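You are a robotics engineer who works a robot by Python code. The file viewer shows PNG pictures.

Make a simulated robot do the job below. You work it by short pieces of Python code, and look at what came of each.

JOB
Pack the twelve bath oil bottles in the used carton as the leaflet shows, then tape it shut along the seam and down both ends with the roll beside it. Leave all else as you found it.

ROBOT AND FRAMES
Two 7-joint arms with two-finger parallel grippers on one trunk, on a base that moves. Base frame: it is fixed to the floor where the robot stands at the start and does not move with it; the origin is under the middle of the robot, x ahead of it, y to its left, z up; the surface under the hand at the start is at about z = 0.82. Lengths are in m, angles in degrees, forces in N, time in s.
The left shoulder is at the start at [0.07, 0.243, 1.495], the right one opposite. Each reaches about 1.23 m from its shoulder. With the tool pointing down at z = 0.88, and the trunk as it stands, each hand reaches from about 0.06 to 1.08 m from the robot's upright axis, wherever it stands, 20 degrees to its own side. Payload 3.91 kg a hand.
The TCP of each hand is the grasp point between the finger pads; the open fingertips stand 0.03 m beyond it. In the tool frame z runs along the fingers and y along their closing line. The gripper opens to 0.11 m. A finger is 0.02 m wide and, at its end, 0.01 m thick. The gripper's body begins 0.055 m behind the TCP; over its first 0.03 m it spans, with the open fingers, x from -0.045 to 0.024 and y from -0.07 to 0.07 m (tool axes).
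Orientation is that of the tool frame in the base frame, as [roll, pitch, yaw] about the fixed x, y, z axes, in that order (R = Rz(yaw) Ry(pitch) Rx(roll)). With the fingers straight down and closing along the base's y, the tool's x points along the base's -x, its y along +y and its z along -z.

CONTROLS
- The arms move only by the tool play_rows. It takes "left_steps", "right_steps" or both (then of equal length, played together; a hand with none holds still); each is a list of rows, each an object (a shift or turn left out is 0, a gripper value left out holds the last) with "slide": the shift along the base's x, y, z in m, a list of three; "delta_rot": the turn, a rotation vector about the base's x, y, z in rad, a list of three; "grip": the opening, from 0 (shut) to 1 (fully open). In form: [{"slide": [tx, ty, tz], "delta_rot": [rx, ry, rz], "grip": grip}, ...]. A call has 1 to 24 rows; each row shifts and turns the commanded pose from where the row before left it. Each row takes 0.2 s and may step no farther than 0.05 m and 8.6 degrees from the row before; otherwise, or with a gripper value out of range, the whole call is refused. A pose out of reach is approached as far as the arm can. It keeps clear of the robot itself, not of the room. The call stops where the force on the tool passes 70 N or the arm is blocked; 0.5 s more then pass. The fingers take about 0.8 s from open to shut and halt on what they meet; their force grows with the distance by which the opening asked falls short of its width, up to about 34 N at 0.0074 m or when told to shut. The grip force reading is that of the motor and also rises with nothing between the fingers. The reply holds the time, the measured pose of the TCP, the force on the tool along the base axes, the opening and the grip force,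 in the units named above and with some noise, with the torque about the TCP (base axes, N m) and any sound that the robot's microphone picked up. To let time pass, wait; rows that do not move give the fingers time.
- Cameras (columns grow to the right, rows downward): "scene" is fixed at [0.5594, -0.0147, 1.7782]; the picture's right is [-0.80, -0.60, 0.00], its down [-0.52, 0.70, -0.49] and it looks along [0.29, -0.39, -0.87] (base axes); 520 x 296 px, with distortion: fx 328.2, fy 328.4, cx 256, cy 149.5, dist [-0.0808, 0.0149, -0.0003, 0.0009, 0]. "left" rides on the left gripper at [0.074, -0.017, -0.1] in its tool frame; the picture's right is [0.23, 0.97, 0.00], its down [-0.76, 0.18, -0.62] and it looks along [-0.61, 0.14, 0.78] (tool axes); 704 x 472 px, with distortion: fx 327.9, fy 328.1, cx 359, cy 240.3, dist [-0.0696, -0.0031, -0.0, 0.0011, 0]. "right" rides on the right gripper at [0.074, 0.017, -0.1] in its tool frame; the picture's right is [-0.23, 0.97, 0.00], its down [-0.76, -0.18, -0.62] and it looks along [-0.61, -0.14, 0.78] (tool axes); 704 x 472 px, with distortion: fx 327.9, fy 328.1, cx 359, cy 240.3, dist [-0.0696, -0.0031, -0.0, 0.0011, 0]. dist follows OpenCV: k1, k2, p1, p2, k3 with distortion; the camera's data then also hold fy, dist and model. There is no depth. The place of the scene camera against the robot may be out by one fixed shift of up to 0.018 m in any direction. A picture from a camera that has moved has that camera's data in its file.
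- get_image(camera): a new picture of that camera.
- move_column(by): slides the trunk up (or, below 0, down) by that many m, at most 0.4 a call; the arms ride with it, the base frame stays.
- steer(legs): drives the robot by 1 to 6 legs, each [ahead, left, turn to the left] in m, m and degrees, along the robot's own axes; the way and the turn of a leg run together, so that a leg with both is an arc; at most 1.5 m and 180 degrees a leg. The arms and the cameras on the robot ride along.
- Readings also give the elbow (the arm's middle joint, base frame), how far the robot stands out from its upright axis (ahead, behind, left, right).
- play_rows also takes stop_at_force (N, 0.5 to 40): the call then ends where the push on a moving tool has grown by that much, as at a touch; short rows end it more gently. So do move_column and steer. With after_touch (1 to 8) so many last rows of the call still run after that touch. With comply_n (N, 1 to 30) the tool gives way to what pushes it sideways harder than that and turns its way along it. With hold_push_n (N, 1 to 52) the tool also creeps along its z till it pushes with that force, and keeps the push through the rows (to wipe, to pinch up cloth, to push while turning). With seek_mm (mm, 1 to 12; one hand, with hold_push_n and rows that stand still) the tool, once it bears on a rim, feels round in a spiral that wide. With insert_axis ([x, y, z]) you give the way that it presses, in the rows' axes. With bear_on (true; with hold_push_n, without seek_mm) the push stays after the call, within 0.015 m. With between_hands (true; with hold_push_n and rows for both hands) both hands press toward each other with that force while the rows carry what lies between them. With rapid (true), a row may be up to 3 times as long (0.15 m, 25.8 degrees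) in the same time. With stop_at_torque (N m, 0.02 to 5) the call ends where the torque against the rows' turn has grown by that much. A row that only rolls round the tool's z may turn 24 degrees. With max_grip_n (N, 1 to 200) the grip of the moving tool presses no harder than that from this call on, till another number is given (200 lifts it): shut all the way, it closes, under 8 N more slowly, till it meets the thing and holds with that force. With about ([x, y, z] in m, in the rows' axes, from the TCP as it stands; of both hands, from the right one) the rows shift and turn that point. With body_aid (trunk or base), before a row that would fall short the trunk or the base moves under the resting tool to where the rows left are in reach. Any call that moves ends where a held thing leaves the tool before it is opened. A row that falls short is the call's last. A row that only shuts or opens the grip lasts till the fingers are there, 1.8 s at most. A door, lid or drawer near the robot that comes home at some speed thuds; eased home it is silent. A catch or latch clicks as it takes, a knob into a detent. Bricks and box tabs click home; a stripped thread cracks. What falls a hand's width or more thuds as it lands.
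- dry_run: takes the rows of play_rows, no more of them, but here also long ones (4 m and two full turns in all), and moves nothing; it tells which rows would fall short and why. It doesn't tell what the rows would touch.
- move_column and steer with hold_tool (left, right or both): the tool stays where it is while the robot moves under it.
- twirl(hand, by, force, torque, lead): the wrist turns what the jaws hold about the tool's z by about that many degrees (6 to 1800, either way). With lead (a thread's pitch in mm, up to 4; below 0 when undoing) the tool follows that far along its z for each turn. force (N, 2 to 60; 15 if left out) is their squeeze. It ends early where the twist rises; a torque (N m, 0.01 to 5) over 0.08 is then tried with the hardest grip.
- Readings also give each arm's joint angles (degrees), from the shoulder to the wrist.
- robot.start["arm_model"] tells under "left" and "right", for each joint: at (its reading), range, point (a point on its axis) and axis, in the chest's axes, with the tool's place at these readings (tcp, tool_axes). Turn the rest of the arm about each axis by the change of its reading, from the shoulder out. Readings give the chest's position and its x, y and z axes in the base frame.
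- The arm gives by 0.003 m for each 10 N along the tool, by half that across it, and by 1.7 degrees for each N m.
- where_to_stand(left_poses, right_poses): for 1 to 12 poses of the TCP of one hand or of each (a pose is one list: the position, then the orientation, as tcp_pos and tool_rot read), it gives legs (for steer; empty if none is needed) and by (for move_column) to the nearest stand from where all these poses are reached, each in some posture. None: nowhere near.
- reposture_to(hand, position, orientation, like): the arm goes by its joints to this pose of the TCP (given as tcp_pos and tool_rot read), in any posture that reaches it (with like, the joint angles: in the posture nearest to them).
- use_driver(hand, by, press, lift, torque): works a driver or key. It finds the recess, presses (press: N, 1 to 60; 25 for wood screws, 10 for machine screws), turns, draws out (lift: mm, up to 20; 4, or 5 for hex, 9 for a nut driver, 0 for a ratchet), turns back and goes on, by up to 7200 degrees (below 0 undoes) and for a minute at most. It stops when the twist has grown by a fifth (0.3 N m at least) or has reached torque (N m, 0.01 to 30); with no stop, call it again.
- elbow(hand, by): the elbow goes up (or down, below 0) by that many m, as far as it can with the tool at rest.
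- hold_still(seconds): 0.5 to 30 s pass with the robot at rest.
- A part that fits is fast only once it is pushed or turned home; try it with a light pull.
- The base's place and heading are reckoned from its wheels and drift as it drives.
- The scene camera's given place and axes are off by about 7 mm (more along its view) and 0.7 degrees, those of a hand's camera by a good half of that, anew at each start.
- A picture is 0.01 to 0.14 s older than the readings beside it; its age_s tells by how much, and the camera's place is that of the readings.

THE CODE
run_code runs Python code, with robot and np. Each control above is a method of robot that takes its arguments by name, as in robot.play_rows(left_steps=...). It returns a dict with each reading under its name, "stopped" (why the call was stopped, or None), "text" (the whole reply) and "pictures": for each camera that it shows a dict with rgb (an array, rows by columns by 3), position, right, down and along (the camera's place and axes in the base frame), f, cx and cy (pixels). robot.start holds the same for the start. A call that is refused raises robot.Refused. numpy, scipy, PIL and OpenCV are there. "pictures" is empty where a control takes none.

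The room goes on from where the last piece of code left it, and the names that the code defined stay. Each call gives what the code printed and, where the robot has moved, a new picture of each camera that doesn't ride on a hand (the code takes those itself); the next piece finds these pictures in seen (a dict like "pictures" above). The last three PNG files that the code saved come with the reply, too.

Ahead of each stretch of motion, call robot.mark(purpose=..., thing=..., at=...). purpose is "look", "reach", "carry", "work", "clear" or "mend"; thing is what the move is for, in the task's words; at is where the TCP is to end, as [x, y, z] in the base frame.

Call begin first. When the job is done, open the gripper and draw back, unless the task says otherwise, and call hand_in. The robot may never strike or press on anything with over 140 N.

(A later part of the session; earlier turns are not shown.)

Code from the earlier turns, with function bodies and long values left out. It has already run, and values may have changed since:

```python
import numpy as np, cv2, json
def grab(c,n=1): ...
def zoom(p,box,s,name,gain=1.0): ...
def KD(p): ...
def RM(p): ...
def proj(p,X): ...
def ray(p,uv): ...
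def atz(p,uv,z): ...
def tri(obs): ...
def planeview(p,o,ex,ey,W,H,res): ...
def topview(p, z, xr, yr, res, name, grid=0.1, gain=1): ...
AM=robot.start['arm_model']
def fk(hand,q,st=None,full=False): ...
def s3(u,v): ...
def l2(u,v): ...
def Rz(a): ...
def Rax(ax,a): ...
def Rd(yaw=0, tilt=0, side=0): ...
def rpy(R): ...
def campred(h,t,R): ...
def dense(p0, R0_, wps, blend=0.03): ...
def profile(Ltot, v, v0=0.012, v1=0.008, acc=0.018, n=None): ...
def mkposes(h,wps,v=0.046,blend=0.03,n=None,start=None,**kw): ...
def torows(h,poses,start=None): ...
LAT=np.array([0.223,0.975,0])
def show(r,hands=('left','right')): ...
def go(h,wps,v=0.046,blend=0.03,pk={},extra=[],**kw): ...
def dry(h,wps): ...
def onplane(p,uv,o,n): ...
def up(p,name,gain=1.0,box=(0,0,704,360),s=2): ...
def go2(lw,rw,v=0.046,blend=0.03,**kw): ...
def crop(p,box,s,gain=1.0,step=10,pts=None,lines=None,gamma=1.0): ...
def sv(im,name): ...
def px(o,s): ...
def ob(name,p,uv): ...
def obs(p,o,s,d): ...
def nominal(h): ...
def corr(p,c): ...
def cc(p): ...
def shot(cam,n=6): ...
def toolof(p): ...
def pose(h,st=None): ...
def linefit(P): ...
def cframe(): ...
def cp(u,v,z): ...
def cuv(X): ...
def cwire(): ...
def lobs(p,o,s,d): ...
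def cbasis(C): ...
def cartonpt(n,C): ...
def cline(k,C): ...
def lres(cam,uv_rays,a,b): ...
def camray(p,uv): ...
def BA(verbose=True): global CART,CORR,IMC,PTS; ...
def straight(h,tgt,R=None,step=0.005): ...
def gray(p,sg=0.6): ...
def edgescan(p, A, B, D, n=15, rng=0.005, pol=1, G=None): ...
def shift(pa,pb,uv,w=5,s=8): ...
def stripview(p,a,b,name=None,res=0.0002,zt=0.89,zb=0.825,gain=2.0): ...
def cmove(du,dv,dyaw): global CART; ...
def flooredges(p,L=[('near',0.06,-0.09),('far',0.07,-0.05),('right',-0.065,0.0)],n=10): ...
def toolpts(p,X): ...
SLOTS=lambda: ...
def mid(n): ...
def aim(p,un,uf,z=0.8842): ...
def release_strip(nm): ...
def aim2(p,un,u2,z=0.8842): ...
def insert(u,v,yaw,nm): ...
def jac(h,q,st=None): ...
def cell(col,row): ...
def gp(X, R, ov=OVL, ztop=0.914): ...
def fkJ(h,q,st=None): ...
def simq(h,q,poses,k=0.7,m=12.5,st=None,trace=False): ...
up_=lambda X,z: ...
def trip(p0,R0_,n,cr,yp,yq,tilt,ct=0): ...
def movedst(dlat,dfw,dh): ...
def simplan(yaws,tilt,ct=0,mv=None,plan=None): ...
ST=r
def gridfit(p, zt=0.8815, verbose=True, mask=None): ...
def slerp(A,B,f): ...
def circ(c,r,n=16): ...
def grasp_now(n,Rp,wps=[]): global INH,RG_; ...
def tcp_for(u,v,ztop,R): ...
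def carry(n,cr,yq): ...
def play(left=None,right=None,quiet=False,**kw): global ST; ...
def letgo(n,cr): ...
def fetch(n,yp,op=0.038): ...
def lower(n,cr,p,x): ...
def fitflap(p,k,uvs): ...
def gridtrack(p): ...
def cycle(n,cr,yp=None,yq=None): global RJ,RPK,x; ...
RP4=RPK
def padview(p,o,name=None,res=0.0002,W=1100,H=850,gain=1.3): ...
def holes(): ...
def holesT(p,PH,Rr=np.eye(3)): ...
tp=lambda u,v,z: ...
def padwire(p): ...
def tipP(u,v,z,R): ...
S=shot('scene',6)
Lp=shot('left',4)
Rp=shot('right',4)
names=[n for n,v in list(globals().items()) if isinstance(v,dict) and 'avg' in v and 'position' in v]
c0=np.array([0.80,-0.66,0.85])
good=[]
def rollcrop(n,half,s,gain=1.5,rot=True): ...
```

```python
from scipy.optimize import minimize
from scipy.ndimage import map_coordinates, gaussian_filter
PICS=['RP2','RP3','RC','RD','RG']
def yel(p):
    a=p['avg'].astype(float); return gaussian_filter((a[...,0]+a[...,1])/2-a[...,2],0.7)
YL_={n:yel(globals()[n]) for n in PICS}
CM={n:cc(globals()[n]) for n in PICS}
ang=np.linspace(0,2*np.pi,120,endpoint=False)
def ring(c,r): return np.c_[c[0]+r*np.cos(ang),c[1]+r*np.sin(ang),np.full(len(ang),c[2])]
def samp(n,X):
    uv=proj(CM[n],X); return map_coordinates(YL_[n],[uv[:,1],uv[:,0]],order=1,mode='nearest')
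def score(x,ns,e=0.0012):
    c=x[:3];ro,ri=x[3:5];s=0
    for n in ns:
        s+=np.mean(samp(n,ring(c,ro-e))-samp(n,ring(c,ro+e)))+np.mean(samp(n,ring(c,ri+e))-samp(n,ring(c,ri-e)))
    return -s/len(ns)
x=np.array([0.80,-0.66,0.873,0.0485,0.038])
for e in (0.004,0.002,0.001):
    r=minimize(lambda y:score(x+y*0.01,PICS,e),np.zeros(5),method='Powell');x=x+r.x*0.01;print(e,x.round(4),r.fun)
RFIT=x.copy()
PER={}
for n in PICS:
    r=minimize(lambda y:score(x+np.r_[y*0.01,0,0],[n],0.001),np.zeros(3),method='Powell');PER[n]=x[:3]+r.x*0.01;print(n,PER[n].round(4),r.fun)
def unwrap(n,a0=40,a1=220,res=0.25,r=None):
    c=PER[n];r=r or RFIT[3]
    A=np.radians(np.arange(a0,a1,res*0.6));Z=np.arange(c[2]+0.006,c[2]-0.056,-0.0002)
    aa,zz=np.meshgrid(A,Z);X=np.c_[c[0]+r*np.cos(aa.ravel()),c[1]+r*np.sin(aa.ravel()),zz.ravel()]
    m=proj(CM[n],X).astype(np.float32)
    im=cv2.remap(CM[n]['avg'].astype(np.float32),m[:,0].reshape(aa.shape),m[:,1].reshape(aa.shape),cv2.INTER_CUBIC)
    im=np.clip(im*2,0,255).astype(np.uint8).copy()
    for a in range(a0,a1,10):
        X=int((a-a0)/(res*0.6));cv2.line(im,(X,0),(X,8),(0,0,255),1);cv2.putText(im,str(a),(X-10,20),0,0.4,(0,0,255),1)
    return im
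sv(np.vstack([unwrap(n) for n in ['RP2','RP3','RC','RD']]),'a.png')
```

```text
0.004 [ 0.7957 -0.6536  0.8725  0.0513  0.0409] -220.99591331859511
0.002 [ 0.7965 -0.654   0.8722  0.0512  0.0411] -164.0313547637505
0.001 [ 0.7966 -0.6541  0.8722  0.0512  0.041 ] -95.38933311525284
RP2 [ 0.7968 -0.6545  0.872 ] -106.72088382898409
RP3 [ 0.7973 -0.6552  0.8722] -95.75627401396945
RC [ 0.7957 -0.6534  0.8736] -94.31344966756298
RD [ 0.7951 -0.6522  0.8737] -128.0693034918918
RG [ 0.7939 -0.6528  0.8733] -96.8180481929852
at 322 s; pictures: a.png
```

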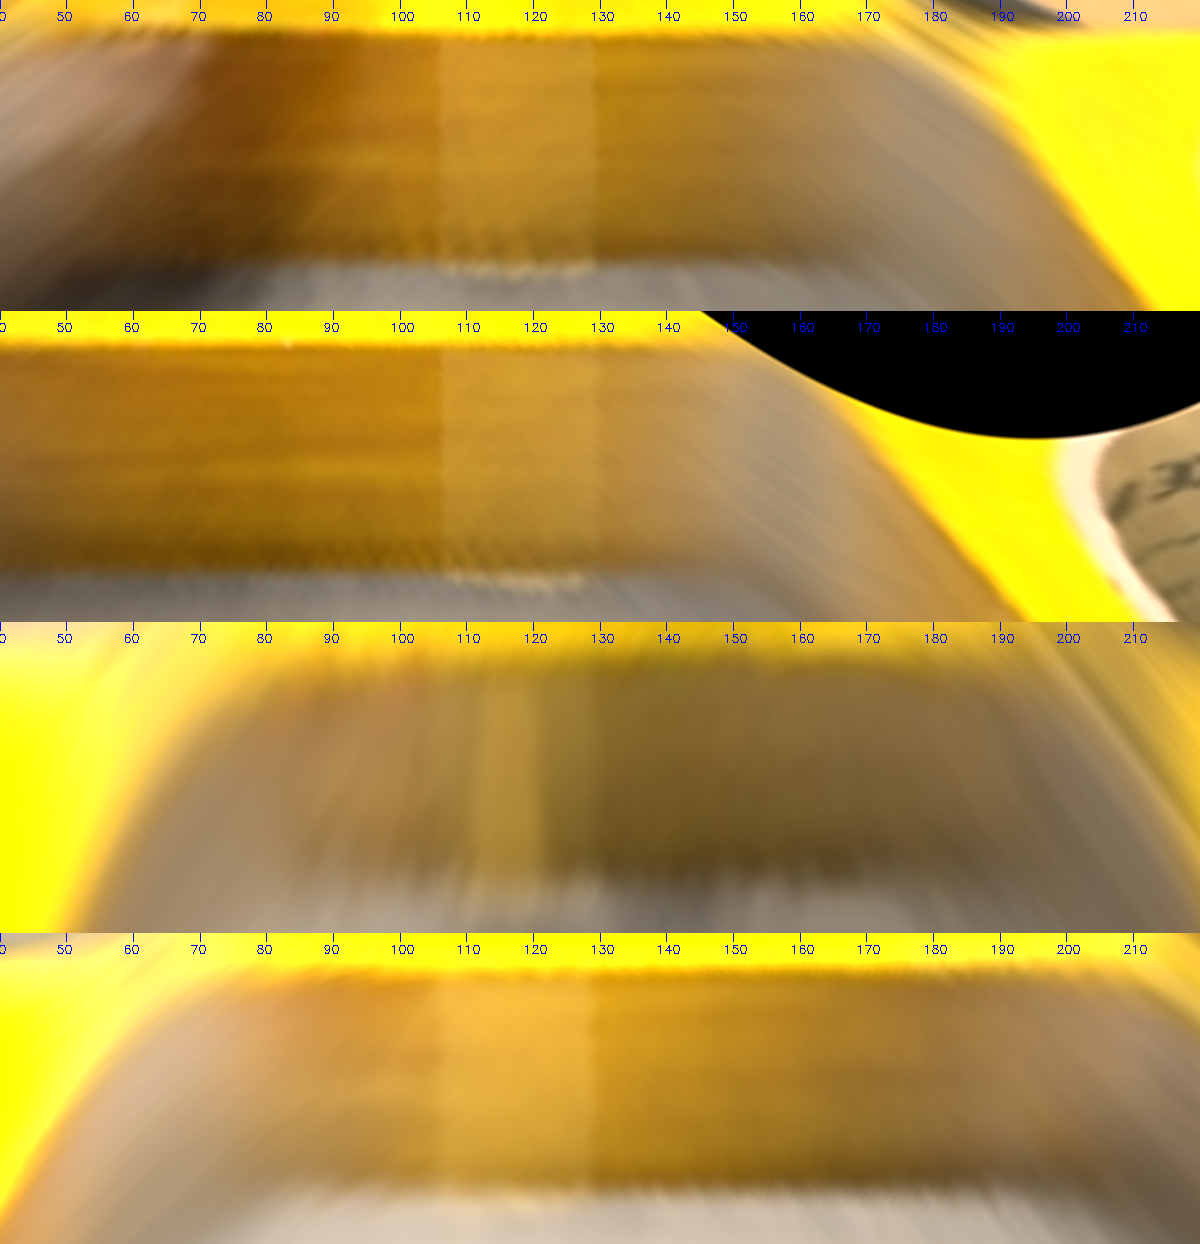

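```python
def pz(n,half,gain=1.2):
    c=PER[n];a=np.radians(117.5);X=c+[0.0512*np.cos(a),0.0512*np.sin(a),-0.024]
    p=CM[n];uv=proj(p,[X])[0]
    im=crop(p,(uv[0]-half,uv[1]-half,uv[0]+half,uv[1]+half),700/(2*half),1.0,step=0).astype(float)
    im=cv2.resize(im,(700,700))[::-1,::-1]
    lo,hi=np.percentile(im,1),np.percentile(im,99)
    return np.clip((im-lo)/(hi-lo)*255,0,255).astype(np.uint8)
PER['RP4']=RFIT[:3];CM['RP4']=cc(RP4)
sv(np.hstack([pz('RP2',45),pz('RP3',55)]),'a.png')
sv(np.hstack([pz('RC',28),pz('RP4',45)]),'b.png')
print(robot.start['text'][:3000])
print(AM['right']['range'])
```

```text
time_s: 0.0
left_tcp_pos: [0.9095, 0.0863, 1.0483]
left_tool_rot: [179.9, -0.1, -180.0]
left_wrist_force: [0.5, -0.7, 0.3]
left_ft_torque: [0.03, 0.02, 0.05]
left_grip_width: 0.1102
left_finger_force: 0.0
left_joint angles: [51.8, 17.8, -50.9, 73.2, 47.4, -99.0, 38.8]
left_elbow: [0.4976, 0.3801, 1.1892]
right_tcp_pos: [0.5595, -0.6054, 0.9963]
right_tool_rot: [179.9, -0.1, -180.0]
right_wrist_force: [-0.3, 0.2, 0.6]
right_ft_torque: [0.01, -0.03, 0.02]
right_grip_width: 0.1101
right_finger_force: 0.1
right_joint angles: [-7.3, 43.6, 10.6, 108.2, 45.4, -102.7, 5.2]
right_elbow: [0.0561, -0.6169, 1.1078]
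trunk travel left (down, up): [-0.94, 0.0]
robot x, y, heading: [-0.0016, -0.0004, 0.1]
stands out: [0.97, 0.27, 0.477, 0.71]
chest position: [0.0117, -0.0039, 1.4931]
chest axes: [[1.0, 0.0, -0.0081], [0.0, 1.0, 0.0029], [0.0081, -0.0029, 1.0]]
[[-66.0, 170.0], [-23.0, 147.0], [-147.0, 147.0], [2.0, 144.0], [-164.0, 164.0], [-115.0, 115.0], [-172.0, 172.0]]
at 322 s; pictures: a.png, b.png
```

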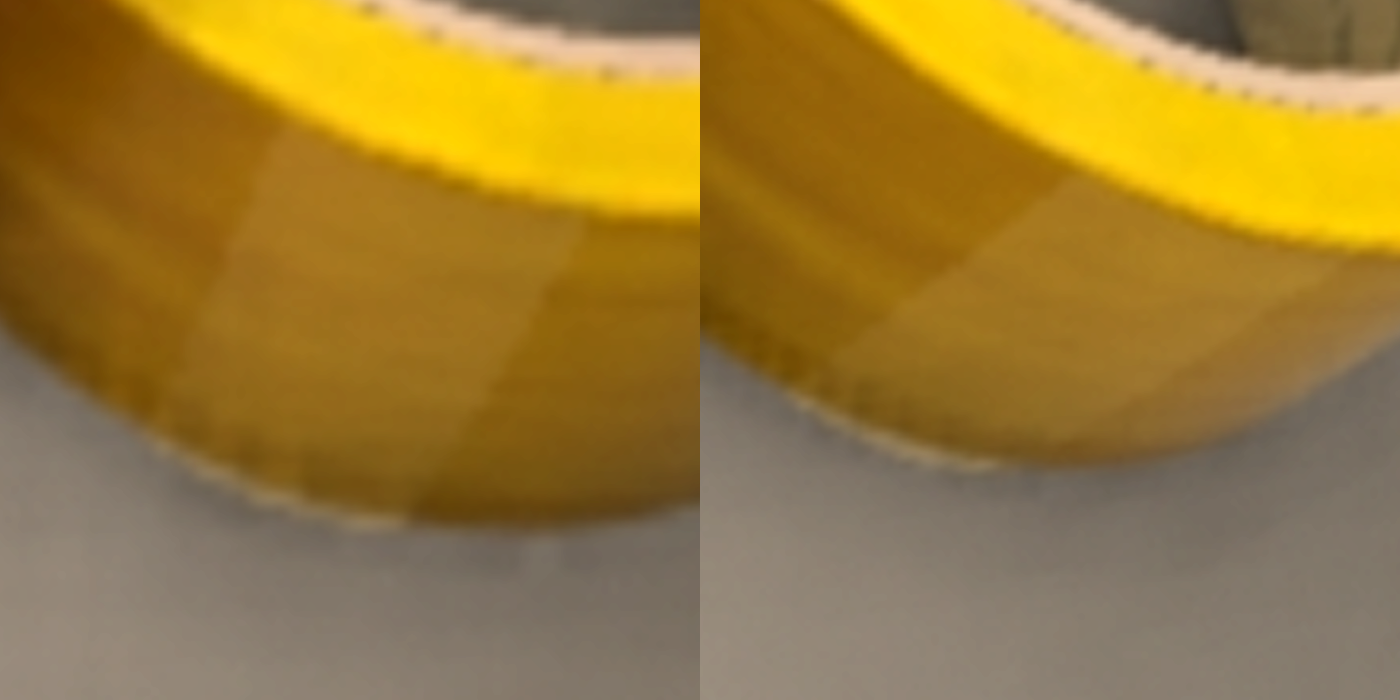

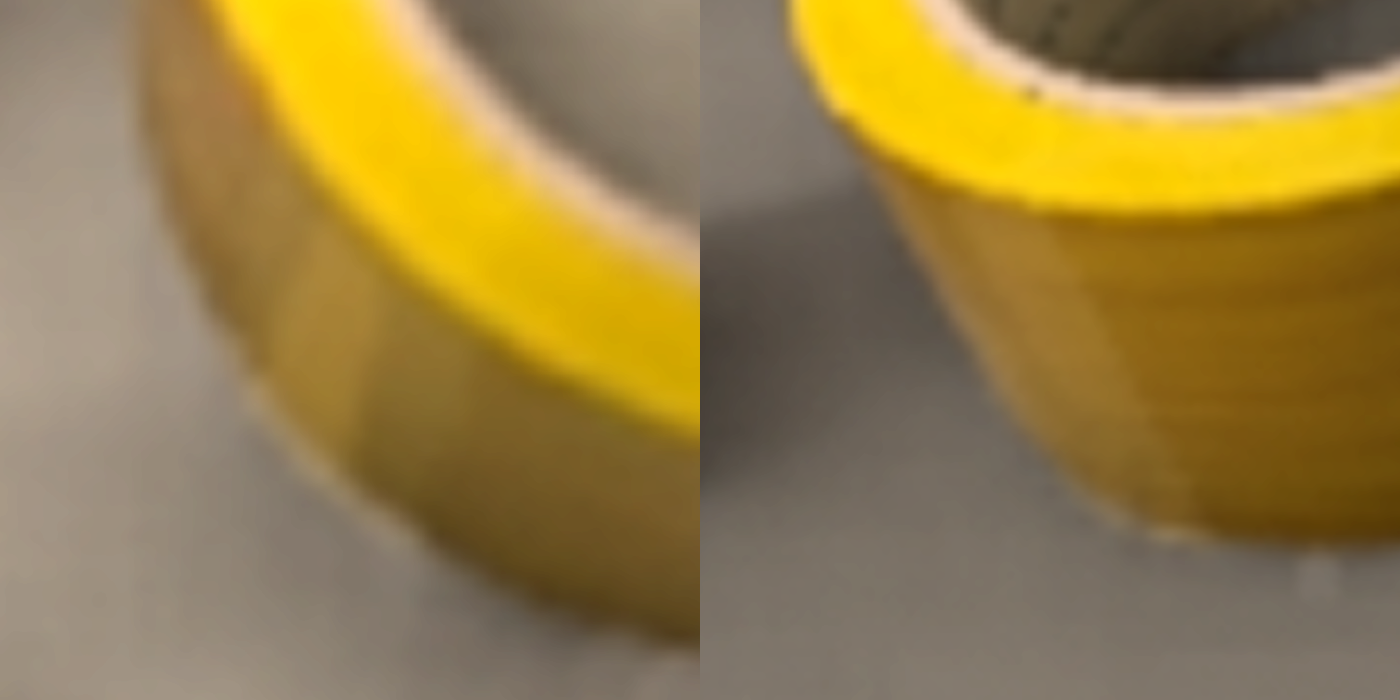

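```python
o,U,V_,cy=cframe();print(o,U,V_,cy)
def uvview(p,z,name=None,ur=(0.2,-0.5),vr=(0.25,-0.25),res=0.0007,gain=1.3):
    W=int((ur[0]-ur[1])/res);H=int((vr[0]-vr[1])/res)
    uu,vv=np.meshgrid(ur[0]-np.arange(W)*res,vr[0]-np.arange(H)*res)
    X=o+uu.reshape(-1,1)*U+vv.reshape(-1,1)*V_+[0,0,z]
    m=proj(p,X).astype(np.float32)
    im=cv2.remap(p['avg'].astype(np.float32),m[:,0].reshape(H,W),m[:,1].reshape(H,W),cv2.INTER_CUBIC)
    im=np.clip(im*gain,0,255).astype(np.uint8).copy()
    for u in np.arange(np.floor(ur[0]/0.05)*0.05,ur[1],-0.05):
        x=int((ur[0]-u)/res);cv2.line(im,(x,0),(x,H),(0,255,255),1);cv2.putText(im,f'{u:.2f}',(x+2,14),0,0.45,(255,255,0),1)
    for v in np.arange(np.floor(vr[0]/0.05)*0.05,vr[1],-0.05):
        y=int((vr[0]-v)/res);cv2.line(im,(0,y),(W,y),(0,255,255),1);cv2.putText(im,f'{v:.2f}',(2,y-2),0,0.45,(255,255,0),1)
    return im
sv(uvview(cc(Rp),0.833),'a.png')
sv(uvview(cc(S),0.833),'b.png')
sv(crop(cc(Lp),(400,200,560,330),8,1.5,step=10),'c.png')
```

```text
[ 0.7708 -0.2647  0.    ] [0.4217 0.9067 0.    ] [ 0.9067 -0.4217  0.    ] 65.05565626329428
at 322 s; pictures: a.png, b.png, c.png
```

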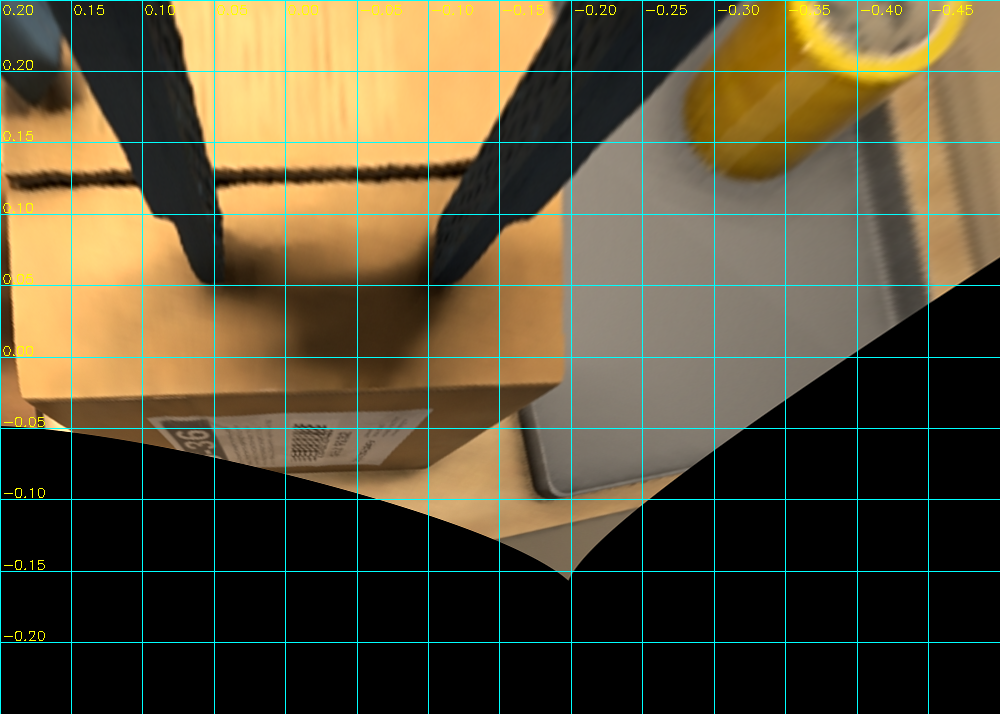

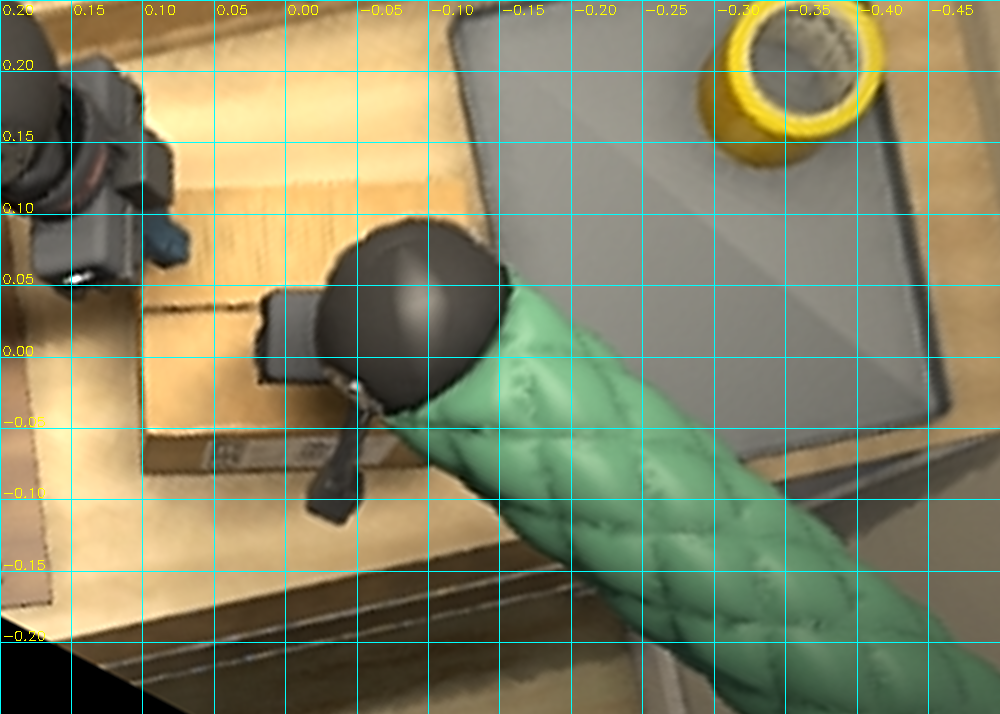

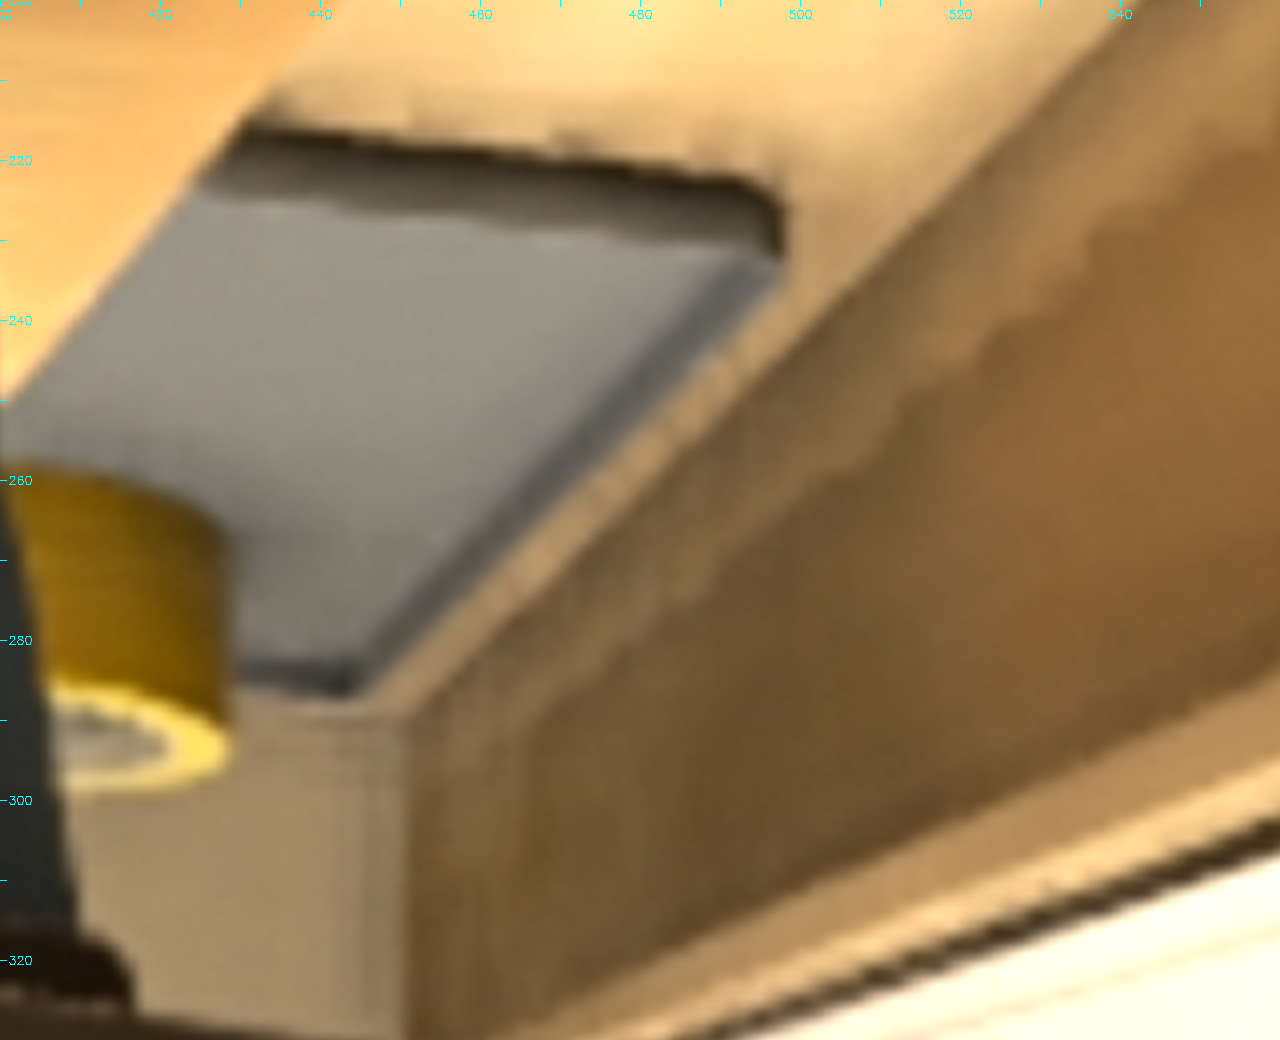

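```python
Z=np.array([0,0,1.])
RC0=np.array([0.7966,-0.6541,0.8722-0.024])   # roll centre
RO=0.0512
def Rh(phi):
    x=np.cos(np.radians(phi))*Z-np.sin(np.radians(phi))*U
    return np.c_[x,np.cross(V_,x),V_]
def sim(h,wps,q=None,start=None,every=4):
    ps=mkposes(h,wps,start=start)
    tr=simq(h,q if q is not None else ST[h+'_joint angles'],ps,1,12.5,trace=True)
    for i in list(range(0,len(tr),every))+[len(tr)-1]:
        print('  ',i,tr[i][0].round().astype(int),'elb',tr[i][1].round(2),'lat %.3f'%(LAT@tr[i][1]))
    return tr[-1][0],ps[-1][:2]
for yaw,phi in((-62.5,-90),(-152.5,0),(-135,-17.5)):
    print('yaw',yaw)
    p0,R0_=pose('right')
    Rg=Rd(yaw); P=RC0+[0,0,0.024+0.005]
    q,st=sim('right',[(p0+[0,0,0.05],R0_),(P+[0,0,0.08],Rg),(P,Rg)],every=5)
    R1_=Rh(phi)
    q,st=sim('right',[(P+[0,0,0.08],Rg),(cp(-0.2,-0.03,0.96),R1_),(cp(-0.154,-0.03,0.888),R1_)],q,st,every=5)
    q,st=sim('right',[(cp(-0.154,-0.03,0.985),R1_),(cp(0.154,-0.03,0.985),R1_),(cp(0.154,-0.03,0.88),R1_)],q,st,every=5)
```

```text
yaw -62.5
   0 [ 34  40 -58 112  38 -86  53] elb [ 0.22 -0.45  1.15] lat -0.384
   5 [ 38  42 -51  98  48 -87  52] elb [ 0.23 -0.47  1.18] lat -0.407
   10 [ 47  36 -47  63  54 -86  45] elb [ 0.31 -0.47  1.21] lat -0.387
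   14 [ 48  31 -48  49  53 -79  41] elb [ 0.35 -0.44  1.19] lat -0.354
   0 [ 48  32 -48  51  53 -80  41] elb [ 0.35 -0.45  1.2 ] lat -0.358
   5 [ 34  43 -38  79  55 -68  60] elb [ 0.21 -0.47  1.17] lat -0.408
   10 [  9  43 -22  99  37 -35  84] elb [ 0.06 -0.39  1.1 ] lat -0.368
   15 [-10  18  -2 105  15  -5  91] elb [ 0.03 -0.15  0.99] lat -0.140
   19 [-11  12  -4  97  12   4  89] elb [ 0.05 -0.09  0.97] lat -0.080
   0 [-11  11  -4  99  12   3  88] elb [ 0.05 -0.09  0.97] lat -0.080
   5 [-12  -2  -5 110   5  -8  83] elb [0.1  0.02 0.96] lat 0.045
   10 [-15 -19 -10 101  -6   1  76] elb [0.17 0.17 0.99] lat 0.200
   13 [-13 -17  -9  93  -3   8  75] elb [0.17 0.15 0.99] lat 0.185
yaw -152.5
   0 [ 34  40 -58 112  38 -86  53] elb [ 0.22 -0.45  1.15] lat -0.384
   5 [ 34  40 -49 106  41 -91  72] elb [ 0.22 -0.45  1.15] lat -0.386
   10 [ 34  36 -39  91  41 -93  95] elb [ 0.25 -0.43  1.14] lat -0.367
   15 [ 38  31 -30  72  39 -94 117] elb [ 0.3  -0.42  1.14] lat -0.343
   20 [ 42  25 -27  50  36 -85 125] elb [ 0.36 -0.4   1.15] lat -0.312
   21 [ 42  25 -27  49  36 -85 125] elb [ 0.36 -0.4   1.15] lat -0.309
   0 [ 42  26 -27  51  36 -86 125] elb [ 0.36 -0.4   1.15] lat -0.313
   5 [ 27  30 -15  79  41 -79 139] elb [ 0.24 -0.39  1.09] lat -0.323
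   10 [  4  23  -1  99  39 -48 149] elb [ 0.12 -0.26  1.01] lat -0.224
   15 [-10  14   1 105  47  -8 145] elb [ 0.05 -0.12  0.98] lat -0.104
   19 [-10  15  -7  97  48   6 145] elb [ 0.04 -0.12  0.98] lat -0.109
   0 [-11  14  -6  99  48   4 144] elb [ 0.04 -0.11  0.97] lat -0.100
   5 [-13  -7  -1 110  37 -10 136] elb [0.13 0.07 0.97] lat 0.091
   10 [-14 -18 -10 101  28   2 133] elb [0.17 0.16 0.99] lat 0.194
   13 [-13 -13 -13  93  31   9 134] elb [0.16 0.12 0.98] lat 0.150
yaw -135
   0 [ 34  40 -58 112  38 -86  53] elb [ 0.22 -0.45  1.15] lat -0.384
   5 [ 34  40 -49 104  42 -90  70] elb [ 0.22 -0.45  1.15] lat -0.389
   10 [ 35  36 -39  87  43 -92  91] elb [ 0.25 -0.44  1.15] lat -0.372
   15 [ 42  30 -31  62  42 -92 110] elb [ 0.33 -0.43  1.17] lat -0.346
   19 [ 43  27 -32  49  40 -83 109] elb [ 0.36 -0.41  1.16] lat -0.320
   0 [ 43  27 -32  51  40 -85 109] elb [ 0.36 -0.41  1.16] lat -0.324
   5 [ 28  33 -20  79  45 -77 124] elb [ 0.23 -0.41  1.11] lat -0.345
   10 [  4  28  -5  99  39 -45 137] elb [ 0.1  -0.29  1.02] lat -0.259
   15 [-10  15   0 105  40  -7 136] elb [ 0.04 -0.13  0.98] lat -0.115
   19 [-11  14  -6  97  40   6 136] elb [ 0.05 -0.11  0.97] lat -0.100
   0 [-11  13  -5  99  39   4 135] elb [ 0.05 -0.11  0.97] lat -0.094
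   5 [-13  -6  -2 110  29  -9 128] elb [0.12 0.05 0.96] lat 0.078
   10 [-14 -18 -10 101  20   2 123] elb [0.17 0.16 0.99] lat 0.195
   13 [-13 -14 -12  93  23   9 124] elb [0.16 0.13 0.98] lat 0.159
at 322 s; pictures: none, as the robot has not moved
```

```python
pL,RL=pose('left')
tgt=tipP(0.082,0.0,0.9385,RL)
robot.mark(purpose='work',thing='long flaps of the carton',at=[float(x) for x in tipP(0.082,0,0.933,RL)])
d=tgt-pL
rows=[{'slide':list(map(float,d*f)),'grip':g/0.11} for f,g in ((0.15,0.012),(0.3,0.03),(0.35,0.048),(0.2,0.058))]
r=play(left=rows)
r=play(left=[{'slide':[0,0,-0.002]}]*5,stop_at_force=7)
pL,RL=pose('left');print(cuv(pL+0.03*RL[:,2]))
Lp=shot('left',3);up(Lp,'b.png',1.2)
```

```text
t 323.3 stopped: None
  left [0.8122, -0.1771, 0.9669] [-179.9, 29.8, 64.9] F [-0.6, 0.0, 0.5] T [-0.02, -0.03, 0.0] w 0.0582 0.0 q [61.3, 32.4, -91.9, 98.5, 72.6, -48.4, -19.9] elb [0.8935, 0.3953, 1.2668] lat 0.585
   ["left joints allow a turn about the tool's z of: [150.0, -230.0]", 'stops so far: 1']
t 324.9 stopped: stopped in row 5 (left hand): the force on the tool changed by as much as was asked; the commanded pose now lies on the row's line, as far along as the tool got
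  left [0.8122, -0.1781, 0.9639] [-179.8, 29.8, 65.0] F [-0.2, 0.6, 0.7] T [-0.02, 0.01, 0.02] w 0.0582 0.1 q [61.0, 32.2, -91.8, 98.1, 72.5, -48.3, -20.1] elb [0.8961, 0.3955, 1.2628] lat 0.585
   ["left joints allow a turn about the tool's z of: [150.0, -230.0]", 'heard: thud, thud', 'stops so far: 1', "stopped in row 5 (left hand): the force on the tool changed by as much as was asked; the commanded pose now lies on the row's line, as far along as the tool got"]
[0.081  0.0001 0.9379]
at 325 s; pictures: scene, b.png
```

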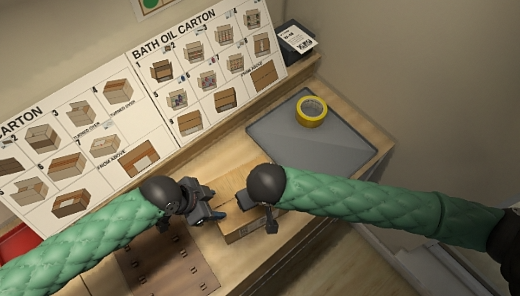

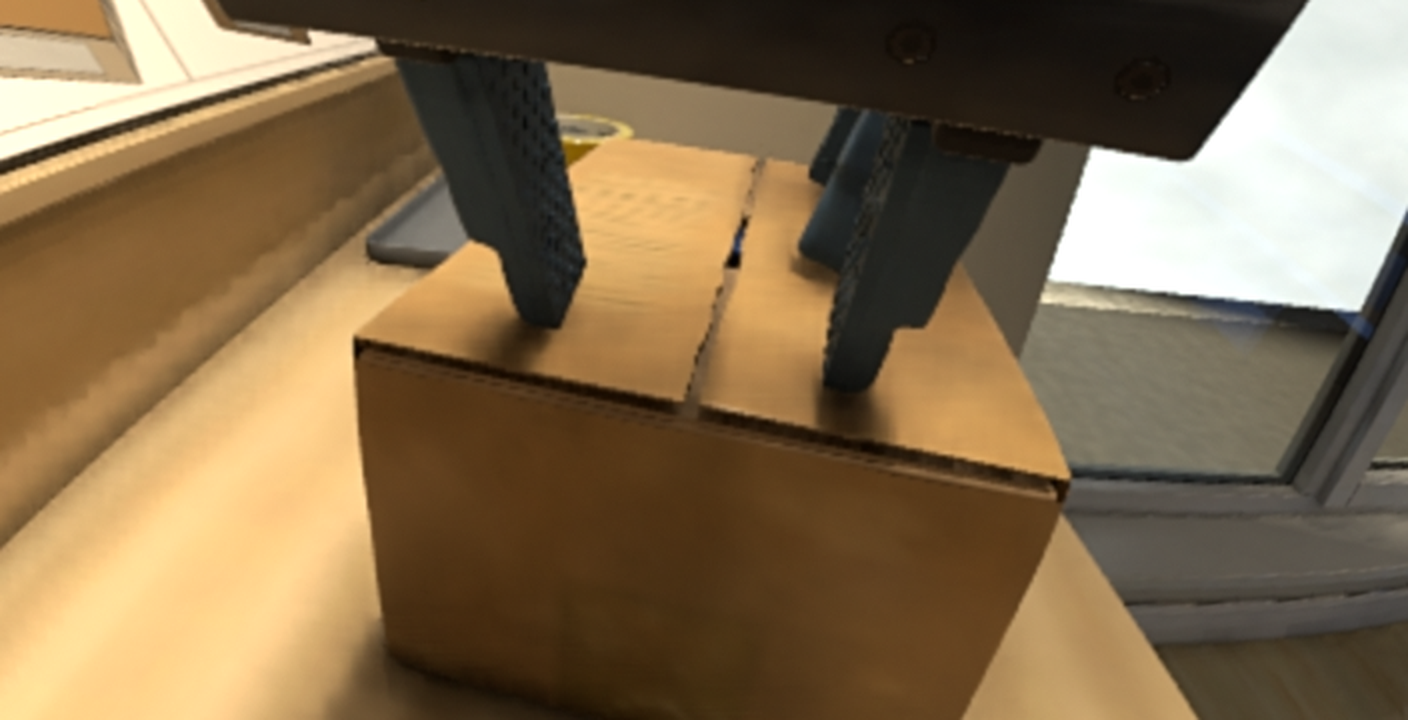

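```python
p0,R0_=pose('right')
YR=-152.5
Rg=Rd(YR); PG=np.array([RC0[0],RC0[1],0.8742])
robot.mark(purpose='reach',thing='tape roll',at=[float(x) for x in PG])
w=[(p0+[0,0,0.04]-0.02*U,slerp(R0_,Rg,0.05),0.06),(PG+[0,0,0.10]+0.04*U,slerp(R0_,Rg,0.92),0.036),(PG+[0,0,0.05],Rg,0.036)]
sim('right',w)
r=go('right',w)
Ra=shot('right',4);pa=cc(Ra)
sv(crop(pa,(150,60,560,400),3,1.5,step=0,lines=[circ(RFIT[:3],RO,48),circ(RFIT[:3],0.038,48)])[::-1,::-1].copy(),'a.png')
print(toolof(pa))
```

```text
0 [ 34  40 -58 111  38 -86  54] elb [ 0.22 -0.44  1.15] lat -0.384
   4 [ 33  40 -50 107  40 -91  71] elb [ 0.22 -0.45  1.15] lat -0.386
   8 [ 34  37 -42  95  41 -93  89] elb [ 0.24 -0.44  1.14] lat -0.370
   12 [ 37  33 -35  81  40 -95 106] elb [ 0.28 -0.42  1.14] lat -0.349
   16 [ 42  28 -29  63  38 -93 122] elb [ 0.34 -0.41  1.16] lat -0.328
   19 [ 42  27 -27  55  37 -89 126] elb [ 0.35 -0.41  1.16] lat -0.322
t 329.9 stopped: None
  right [0.7952, -0.656, 0.9266] [-179.7, 0.2, 27.6] F [0.2, -0.2, 0.2] T [-0.03, -0.02, 0.04] w 0.0359 0.1 q [42.0, 26.9, -26.4, 56.2, 36.6, -90.1, 126.6] elb [0.3487, -0.4164, 1.1567] lat -0.328
   ["right joints allow a turn about the tool's z of: [80.0, -310.0]", 'stops so far: 1']
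(array([ 0.7992, -0.6513,  0.9284]), array([[ 0.8878,  0.4602, -0.0002],
       [ 0.4602, -0.8878,  0.0027],
       [ 0.0011, -0.0025, -1.    ]]))
at 330 s; pictures: scene, a.png
```

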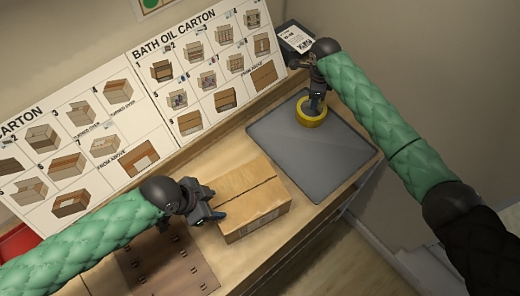

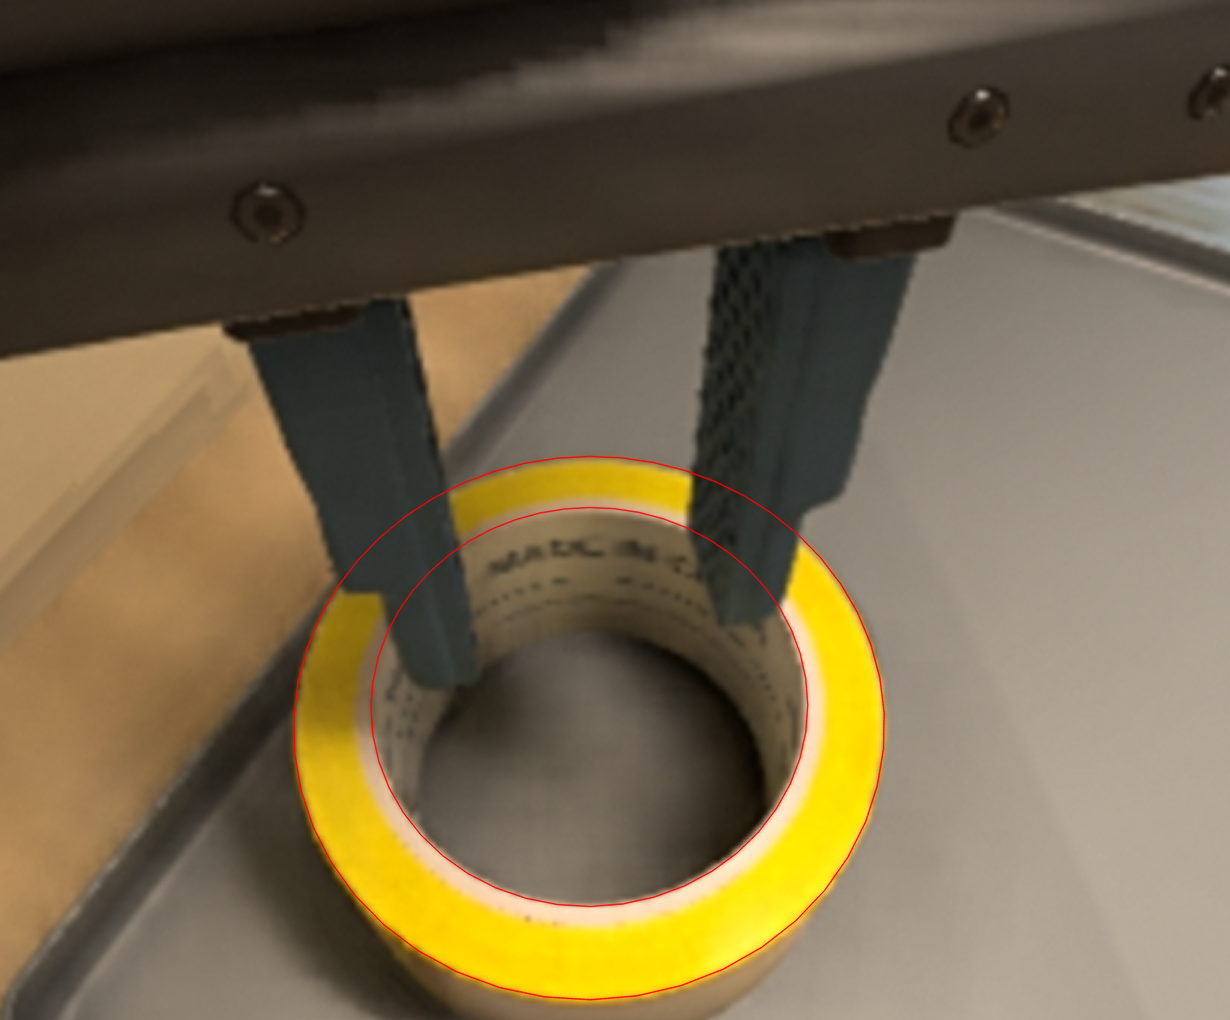

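```python
r=go('right',[(PG,Rg,0.040)],v=0.02,extra=[{'grip':0.052/0.11},{'grip':0.07/0.11},{},{}])
Rb=shot('right',4);pb=cc(Rb)
sv(crop(pb,(100,60,620,440),2.5,1.5,step=0,lines=[circ(RFIT[:3],RO,48),circ(RFIT[:3],0.038,48)])[::-1,::-1].copy(),'a.png')
```

```text
t 336.6 stopped: None
  right [0.7968, -0.6535, 0.8753] [180.0, 0.0, 27.6] F [-0.2, 0.2, 1.3] T [0.16, 0.09, -0.03] w 0.057 0.0 q [41.6, 24.8, -26.5, 50.5, 35.2, -84.8, 124.7] elb [0.3593, -0.3972, 1.1466] lat -0.307
   ["right joints allow a turn about the tool's z of: [70.0, -300.0]", 'stops so far: 1']
at 338 s; pictures: scene, a.png
```

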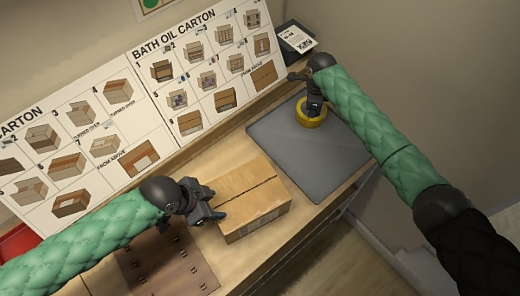

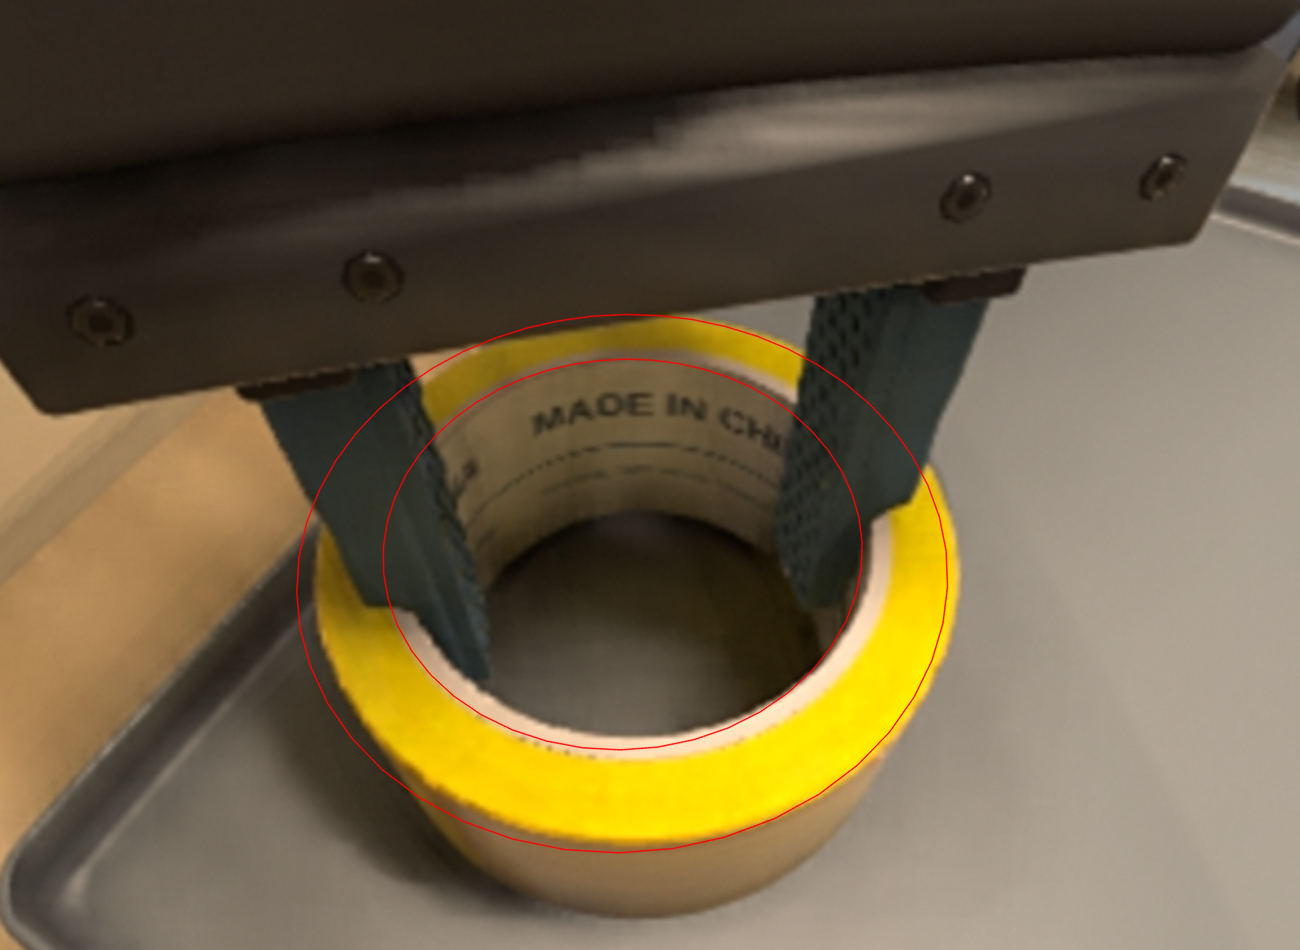

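```python
def rollP(u,z,v=0.0): return cp(u,v-0.021,z)     # TCP for roll centre at (u,v,z) with tool along +v
R1_=Rh(0)
p0,R0_=pose('right')
for nm,w in (('direct',[(p0+[0,0,0.07],R0_),(rollP(-0.19,0.97),R1_)]),
             ('turn first',[(p0+[0,0,0.07],R0_),(p0+[0,0,0.13]-0.06*V_+0.03*U,R1_),(rollP(-0.19,0.97),R1_)]),
             ('turn last',[(p0+[0,0,0.07],R0_),(rollP(-0.21,1.0),R0_),(rollP(-0.19,0.97),R1_)])):
    print(nm)
    q,st=sim('right',w,every=6)
    q,st=sim('right',[(rollP(-0.154,0.888),R1_)],q,st,every=50)
    q,st=sim('right',[(rollP(-0.154,0.985),R1_),(rollP(0.154,0.985),R1_),(rollP(0.154,0.88),R1_)],q,st,every=6)
for like in ([10,60,-45,105,60,-50,130],[20,70,-60,105,70,-60,130],[0,45,-30,105,60,-35,135]):
    q=np.array(like,float)
    for it in range(15): q,e=simq('right',q,[(rollP(-0.19,0.97),R1_)],1,12.5)
    print('like',q.round(),e.round(3),LAT@e)
    q,st=sim('right',[(rollP(-0.154,0.888),R1_)],q,(rollP(-0.19,0.97),R1_),every=50)
    q,st=sim('right',[(rollP(-0.154,0.985),R1_),(rollP(0.154,0.985),R1_),(rollP(0.154,0.88),R1_)],q,st,every=6)
```

```text
direct
   0 [ 42  25 -26  51  36 -86 125] elb [ 0.36 -0.4   1.15] lat -0.310
   6 [ 19  29 -10  87  40 -71 143] elb [ 0.2  -0.35  1.06] lat -0.296
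   12 [ -5  14   4 104  40 -28 148] elb [ 0.09 -0.15  0.97] lat -0.126
   16 [-10  12   1 105  46  -6 146] elb [ 0.06 -0.1   0.97] lat -0.086
   0 [-10  12   0 105  47  -5 145] elb [ 0.05 -0.1   0.97] lat -0.089
   4 [-10  15  -7  97  47   6 146] elb [ 0.05 -0.12  0.97] lat -0.109
   0 [-10  14  -6  98  47   4 145] elb [ 0.05 -0.11  0.97] lat -0.100
   6 [-12 -11  -3 109  33  -9 136] elb [0.15 0.1  0.97] lat 0.127
   12 [-12 -14 -12  94  29   8 135] elb [0.17 0.12 0.98] lat 0.156
   13 [-12 -13 -12  93  30   9 135] elb [0.17 0.12 0.98] lat 0.150
turn first
   0 [ 42  25 -26  51  36 -86 125] elb [ 0.36 -0.4   1.15] lat -0.310
   6 [ 26  29 -11  77  42 -72 138] elb [ 0.25 -0.38  1.09] lat -0.312
   12 [ 11  19   5  88  50 -35 139] elb [ 0.19 -0.26  1.  ] lat -0.207
   18 [ -5  10   5 101  63 -11 129] elb [ 0.1  -0.12  0.96] lat -0.089
   21 [-10   8   4 105  62  -9 128] elb [ 0.07 -0.07  0.96] lat -0.055
   0 [-10   9   3 105  63  -7 127] elb [ 0.07 -0.08  0.97] lat -0.063
   4 [ -9  18 -11  97  67  10 130] elb [ 0.04 -0.15  0.98] lat -0.141
   0 [-10  17  -9  98  67   7 127] elb [ 0.04 -0.14  0.98] lat -0.125
   6 [-13 -15   1 109  49 -12 117] elb [0.17 0.13 0.98] lat 0.161
   12 [-11 -12 -14  94  44   9 122] elb [0.16 0.1  0.97] lat 0.137
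   13 [-11 -11 -15  93  45  10 122] elb [0.16 0.1  0.97] lat 0.129
turn last
   0 [ 42  25 -26  51  36 -86 125] elb [ 0.36 -0.4   1.15] lat -0.310
   6 [  24   33  -22   95   39 -104  143] elb [ 0.21 -0.39  1.09] lat -0.335
   12 [  4  31  -8 111  36 -74 156] elb [ 0.08 -0.31  1.03] lat -0.279
   18 [ -9  15   2 110  34 -27 155] elb [ 0.05 -0.14  0.98] lat -0.123
   22 [-10  13   0 105  38  -5 154] elb [ 0.05 -0.11  0.97] lat -0.095
   0 [-10  13   0 105  38  -4 154] elb [ 0.05 -0.11  0.97] lat -0.095
   4 [-10  14  -6  97  38   5 154] elb [ 0.05 -0.11  0.97] lat -0.100
   0 [-10  13  -5  98  38   4 154] elb [ 0.05 -0.11  0.97] lat -0.094
   6 [-12 -10  -4 109  26  -8 144] elb [0.14 0.09 0.97] lat 0.115
   12 [-12 -15 -11  94  21   7 143] elb [0.17 0.13 0.98] lat 0.164
   13 [-12 -14 -11  93  22   8 142] elb [0.17 0.12 0.98] lat 0.159
like [-10.  11.   1. 105.  48.  -6. 144.] [ 0.056 -0.099  0.97 ] -0.08398445089873298
   0 [-10  12   0 105  48  -5 144] elb [ 0.05 -0.1   0.97] lat -0.087
   4 [-10  15  -8  97  49   6 144] elb [ 0.05 -0.13  0.98] lat -0.111
   0 [-10  14  -6  98  49   4 144] elb [ 0.05 -0.12  0.97] lat -0.102
   6 [-12 -12  -2 109  35  -9 134] elb [0.15 0.1  0.97] lat 0.130
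   12 [-12 -14 -12  94  31   8 134] elb [0.17 0.12 0.98] lat 0.154
   13 [-12 -13 -13  93  31   9 134] elb [0.17 0.11 0.98] lat 0.148
like [ -6.  35. -20. 106. 109.  20. 102.] [ 0.    -0.284  1.045] -0.27676836241920993
   0 [ -6  33 -20 105 106  20 103] elb [ 0.   -0.28  1.04] lat -0.268
   4 [ -6  28 -23  97  86  20 119] elb [ 0.03 -0.24  1.01] lat -0.227
   0 [ -6  28 -21  98  89  19 116] elb [ 0.02 -0.23  1.01] lat -0.222
   6 [ -4  20 -30 109 115  29  79] elb [ 0.08 -0.18  0.98] lat -0.154
   12 [ -2   8 -37  94  91  32  96] elb [ 0.14 -0.09  0.96] lat -0.056
   13 [ -2   9 -38  93  89  33  98] elb [ 0.15 -0.09  0.96] lat -0.058
like [-10.  12.   1. 105.  45.  -6. 147.] [ 0.055 -0.102  0.971] -0.0872844695777079
   0 [-10  12   0 105  46  -4 147] elb [ 0.05 -0.1   0.97] lat -0.089
   4 [-10  14  -7  97  46   6 147] elb [ 0.05 -0.12  0.97] lat -0.108
   0 [-10  14  -6  98  46   4 146] elb [ 0.05 -0.11  0.97] lat -0.099
   6 [-12 -11  -3 109  32  -9 137] elb [0.15 0.1  0.97] lat 0.126
   12 [-12 -14 -12  94  28   8 136] elb [0.17 0.12 0.98] lat 0.157
   13 [-12 -14 -12  93  29   9 136] elb [0.17 0.12 0.98] lat 0.151
at 341 s; pictures: none, as the robot has not moved
```

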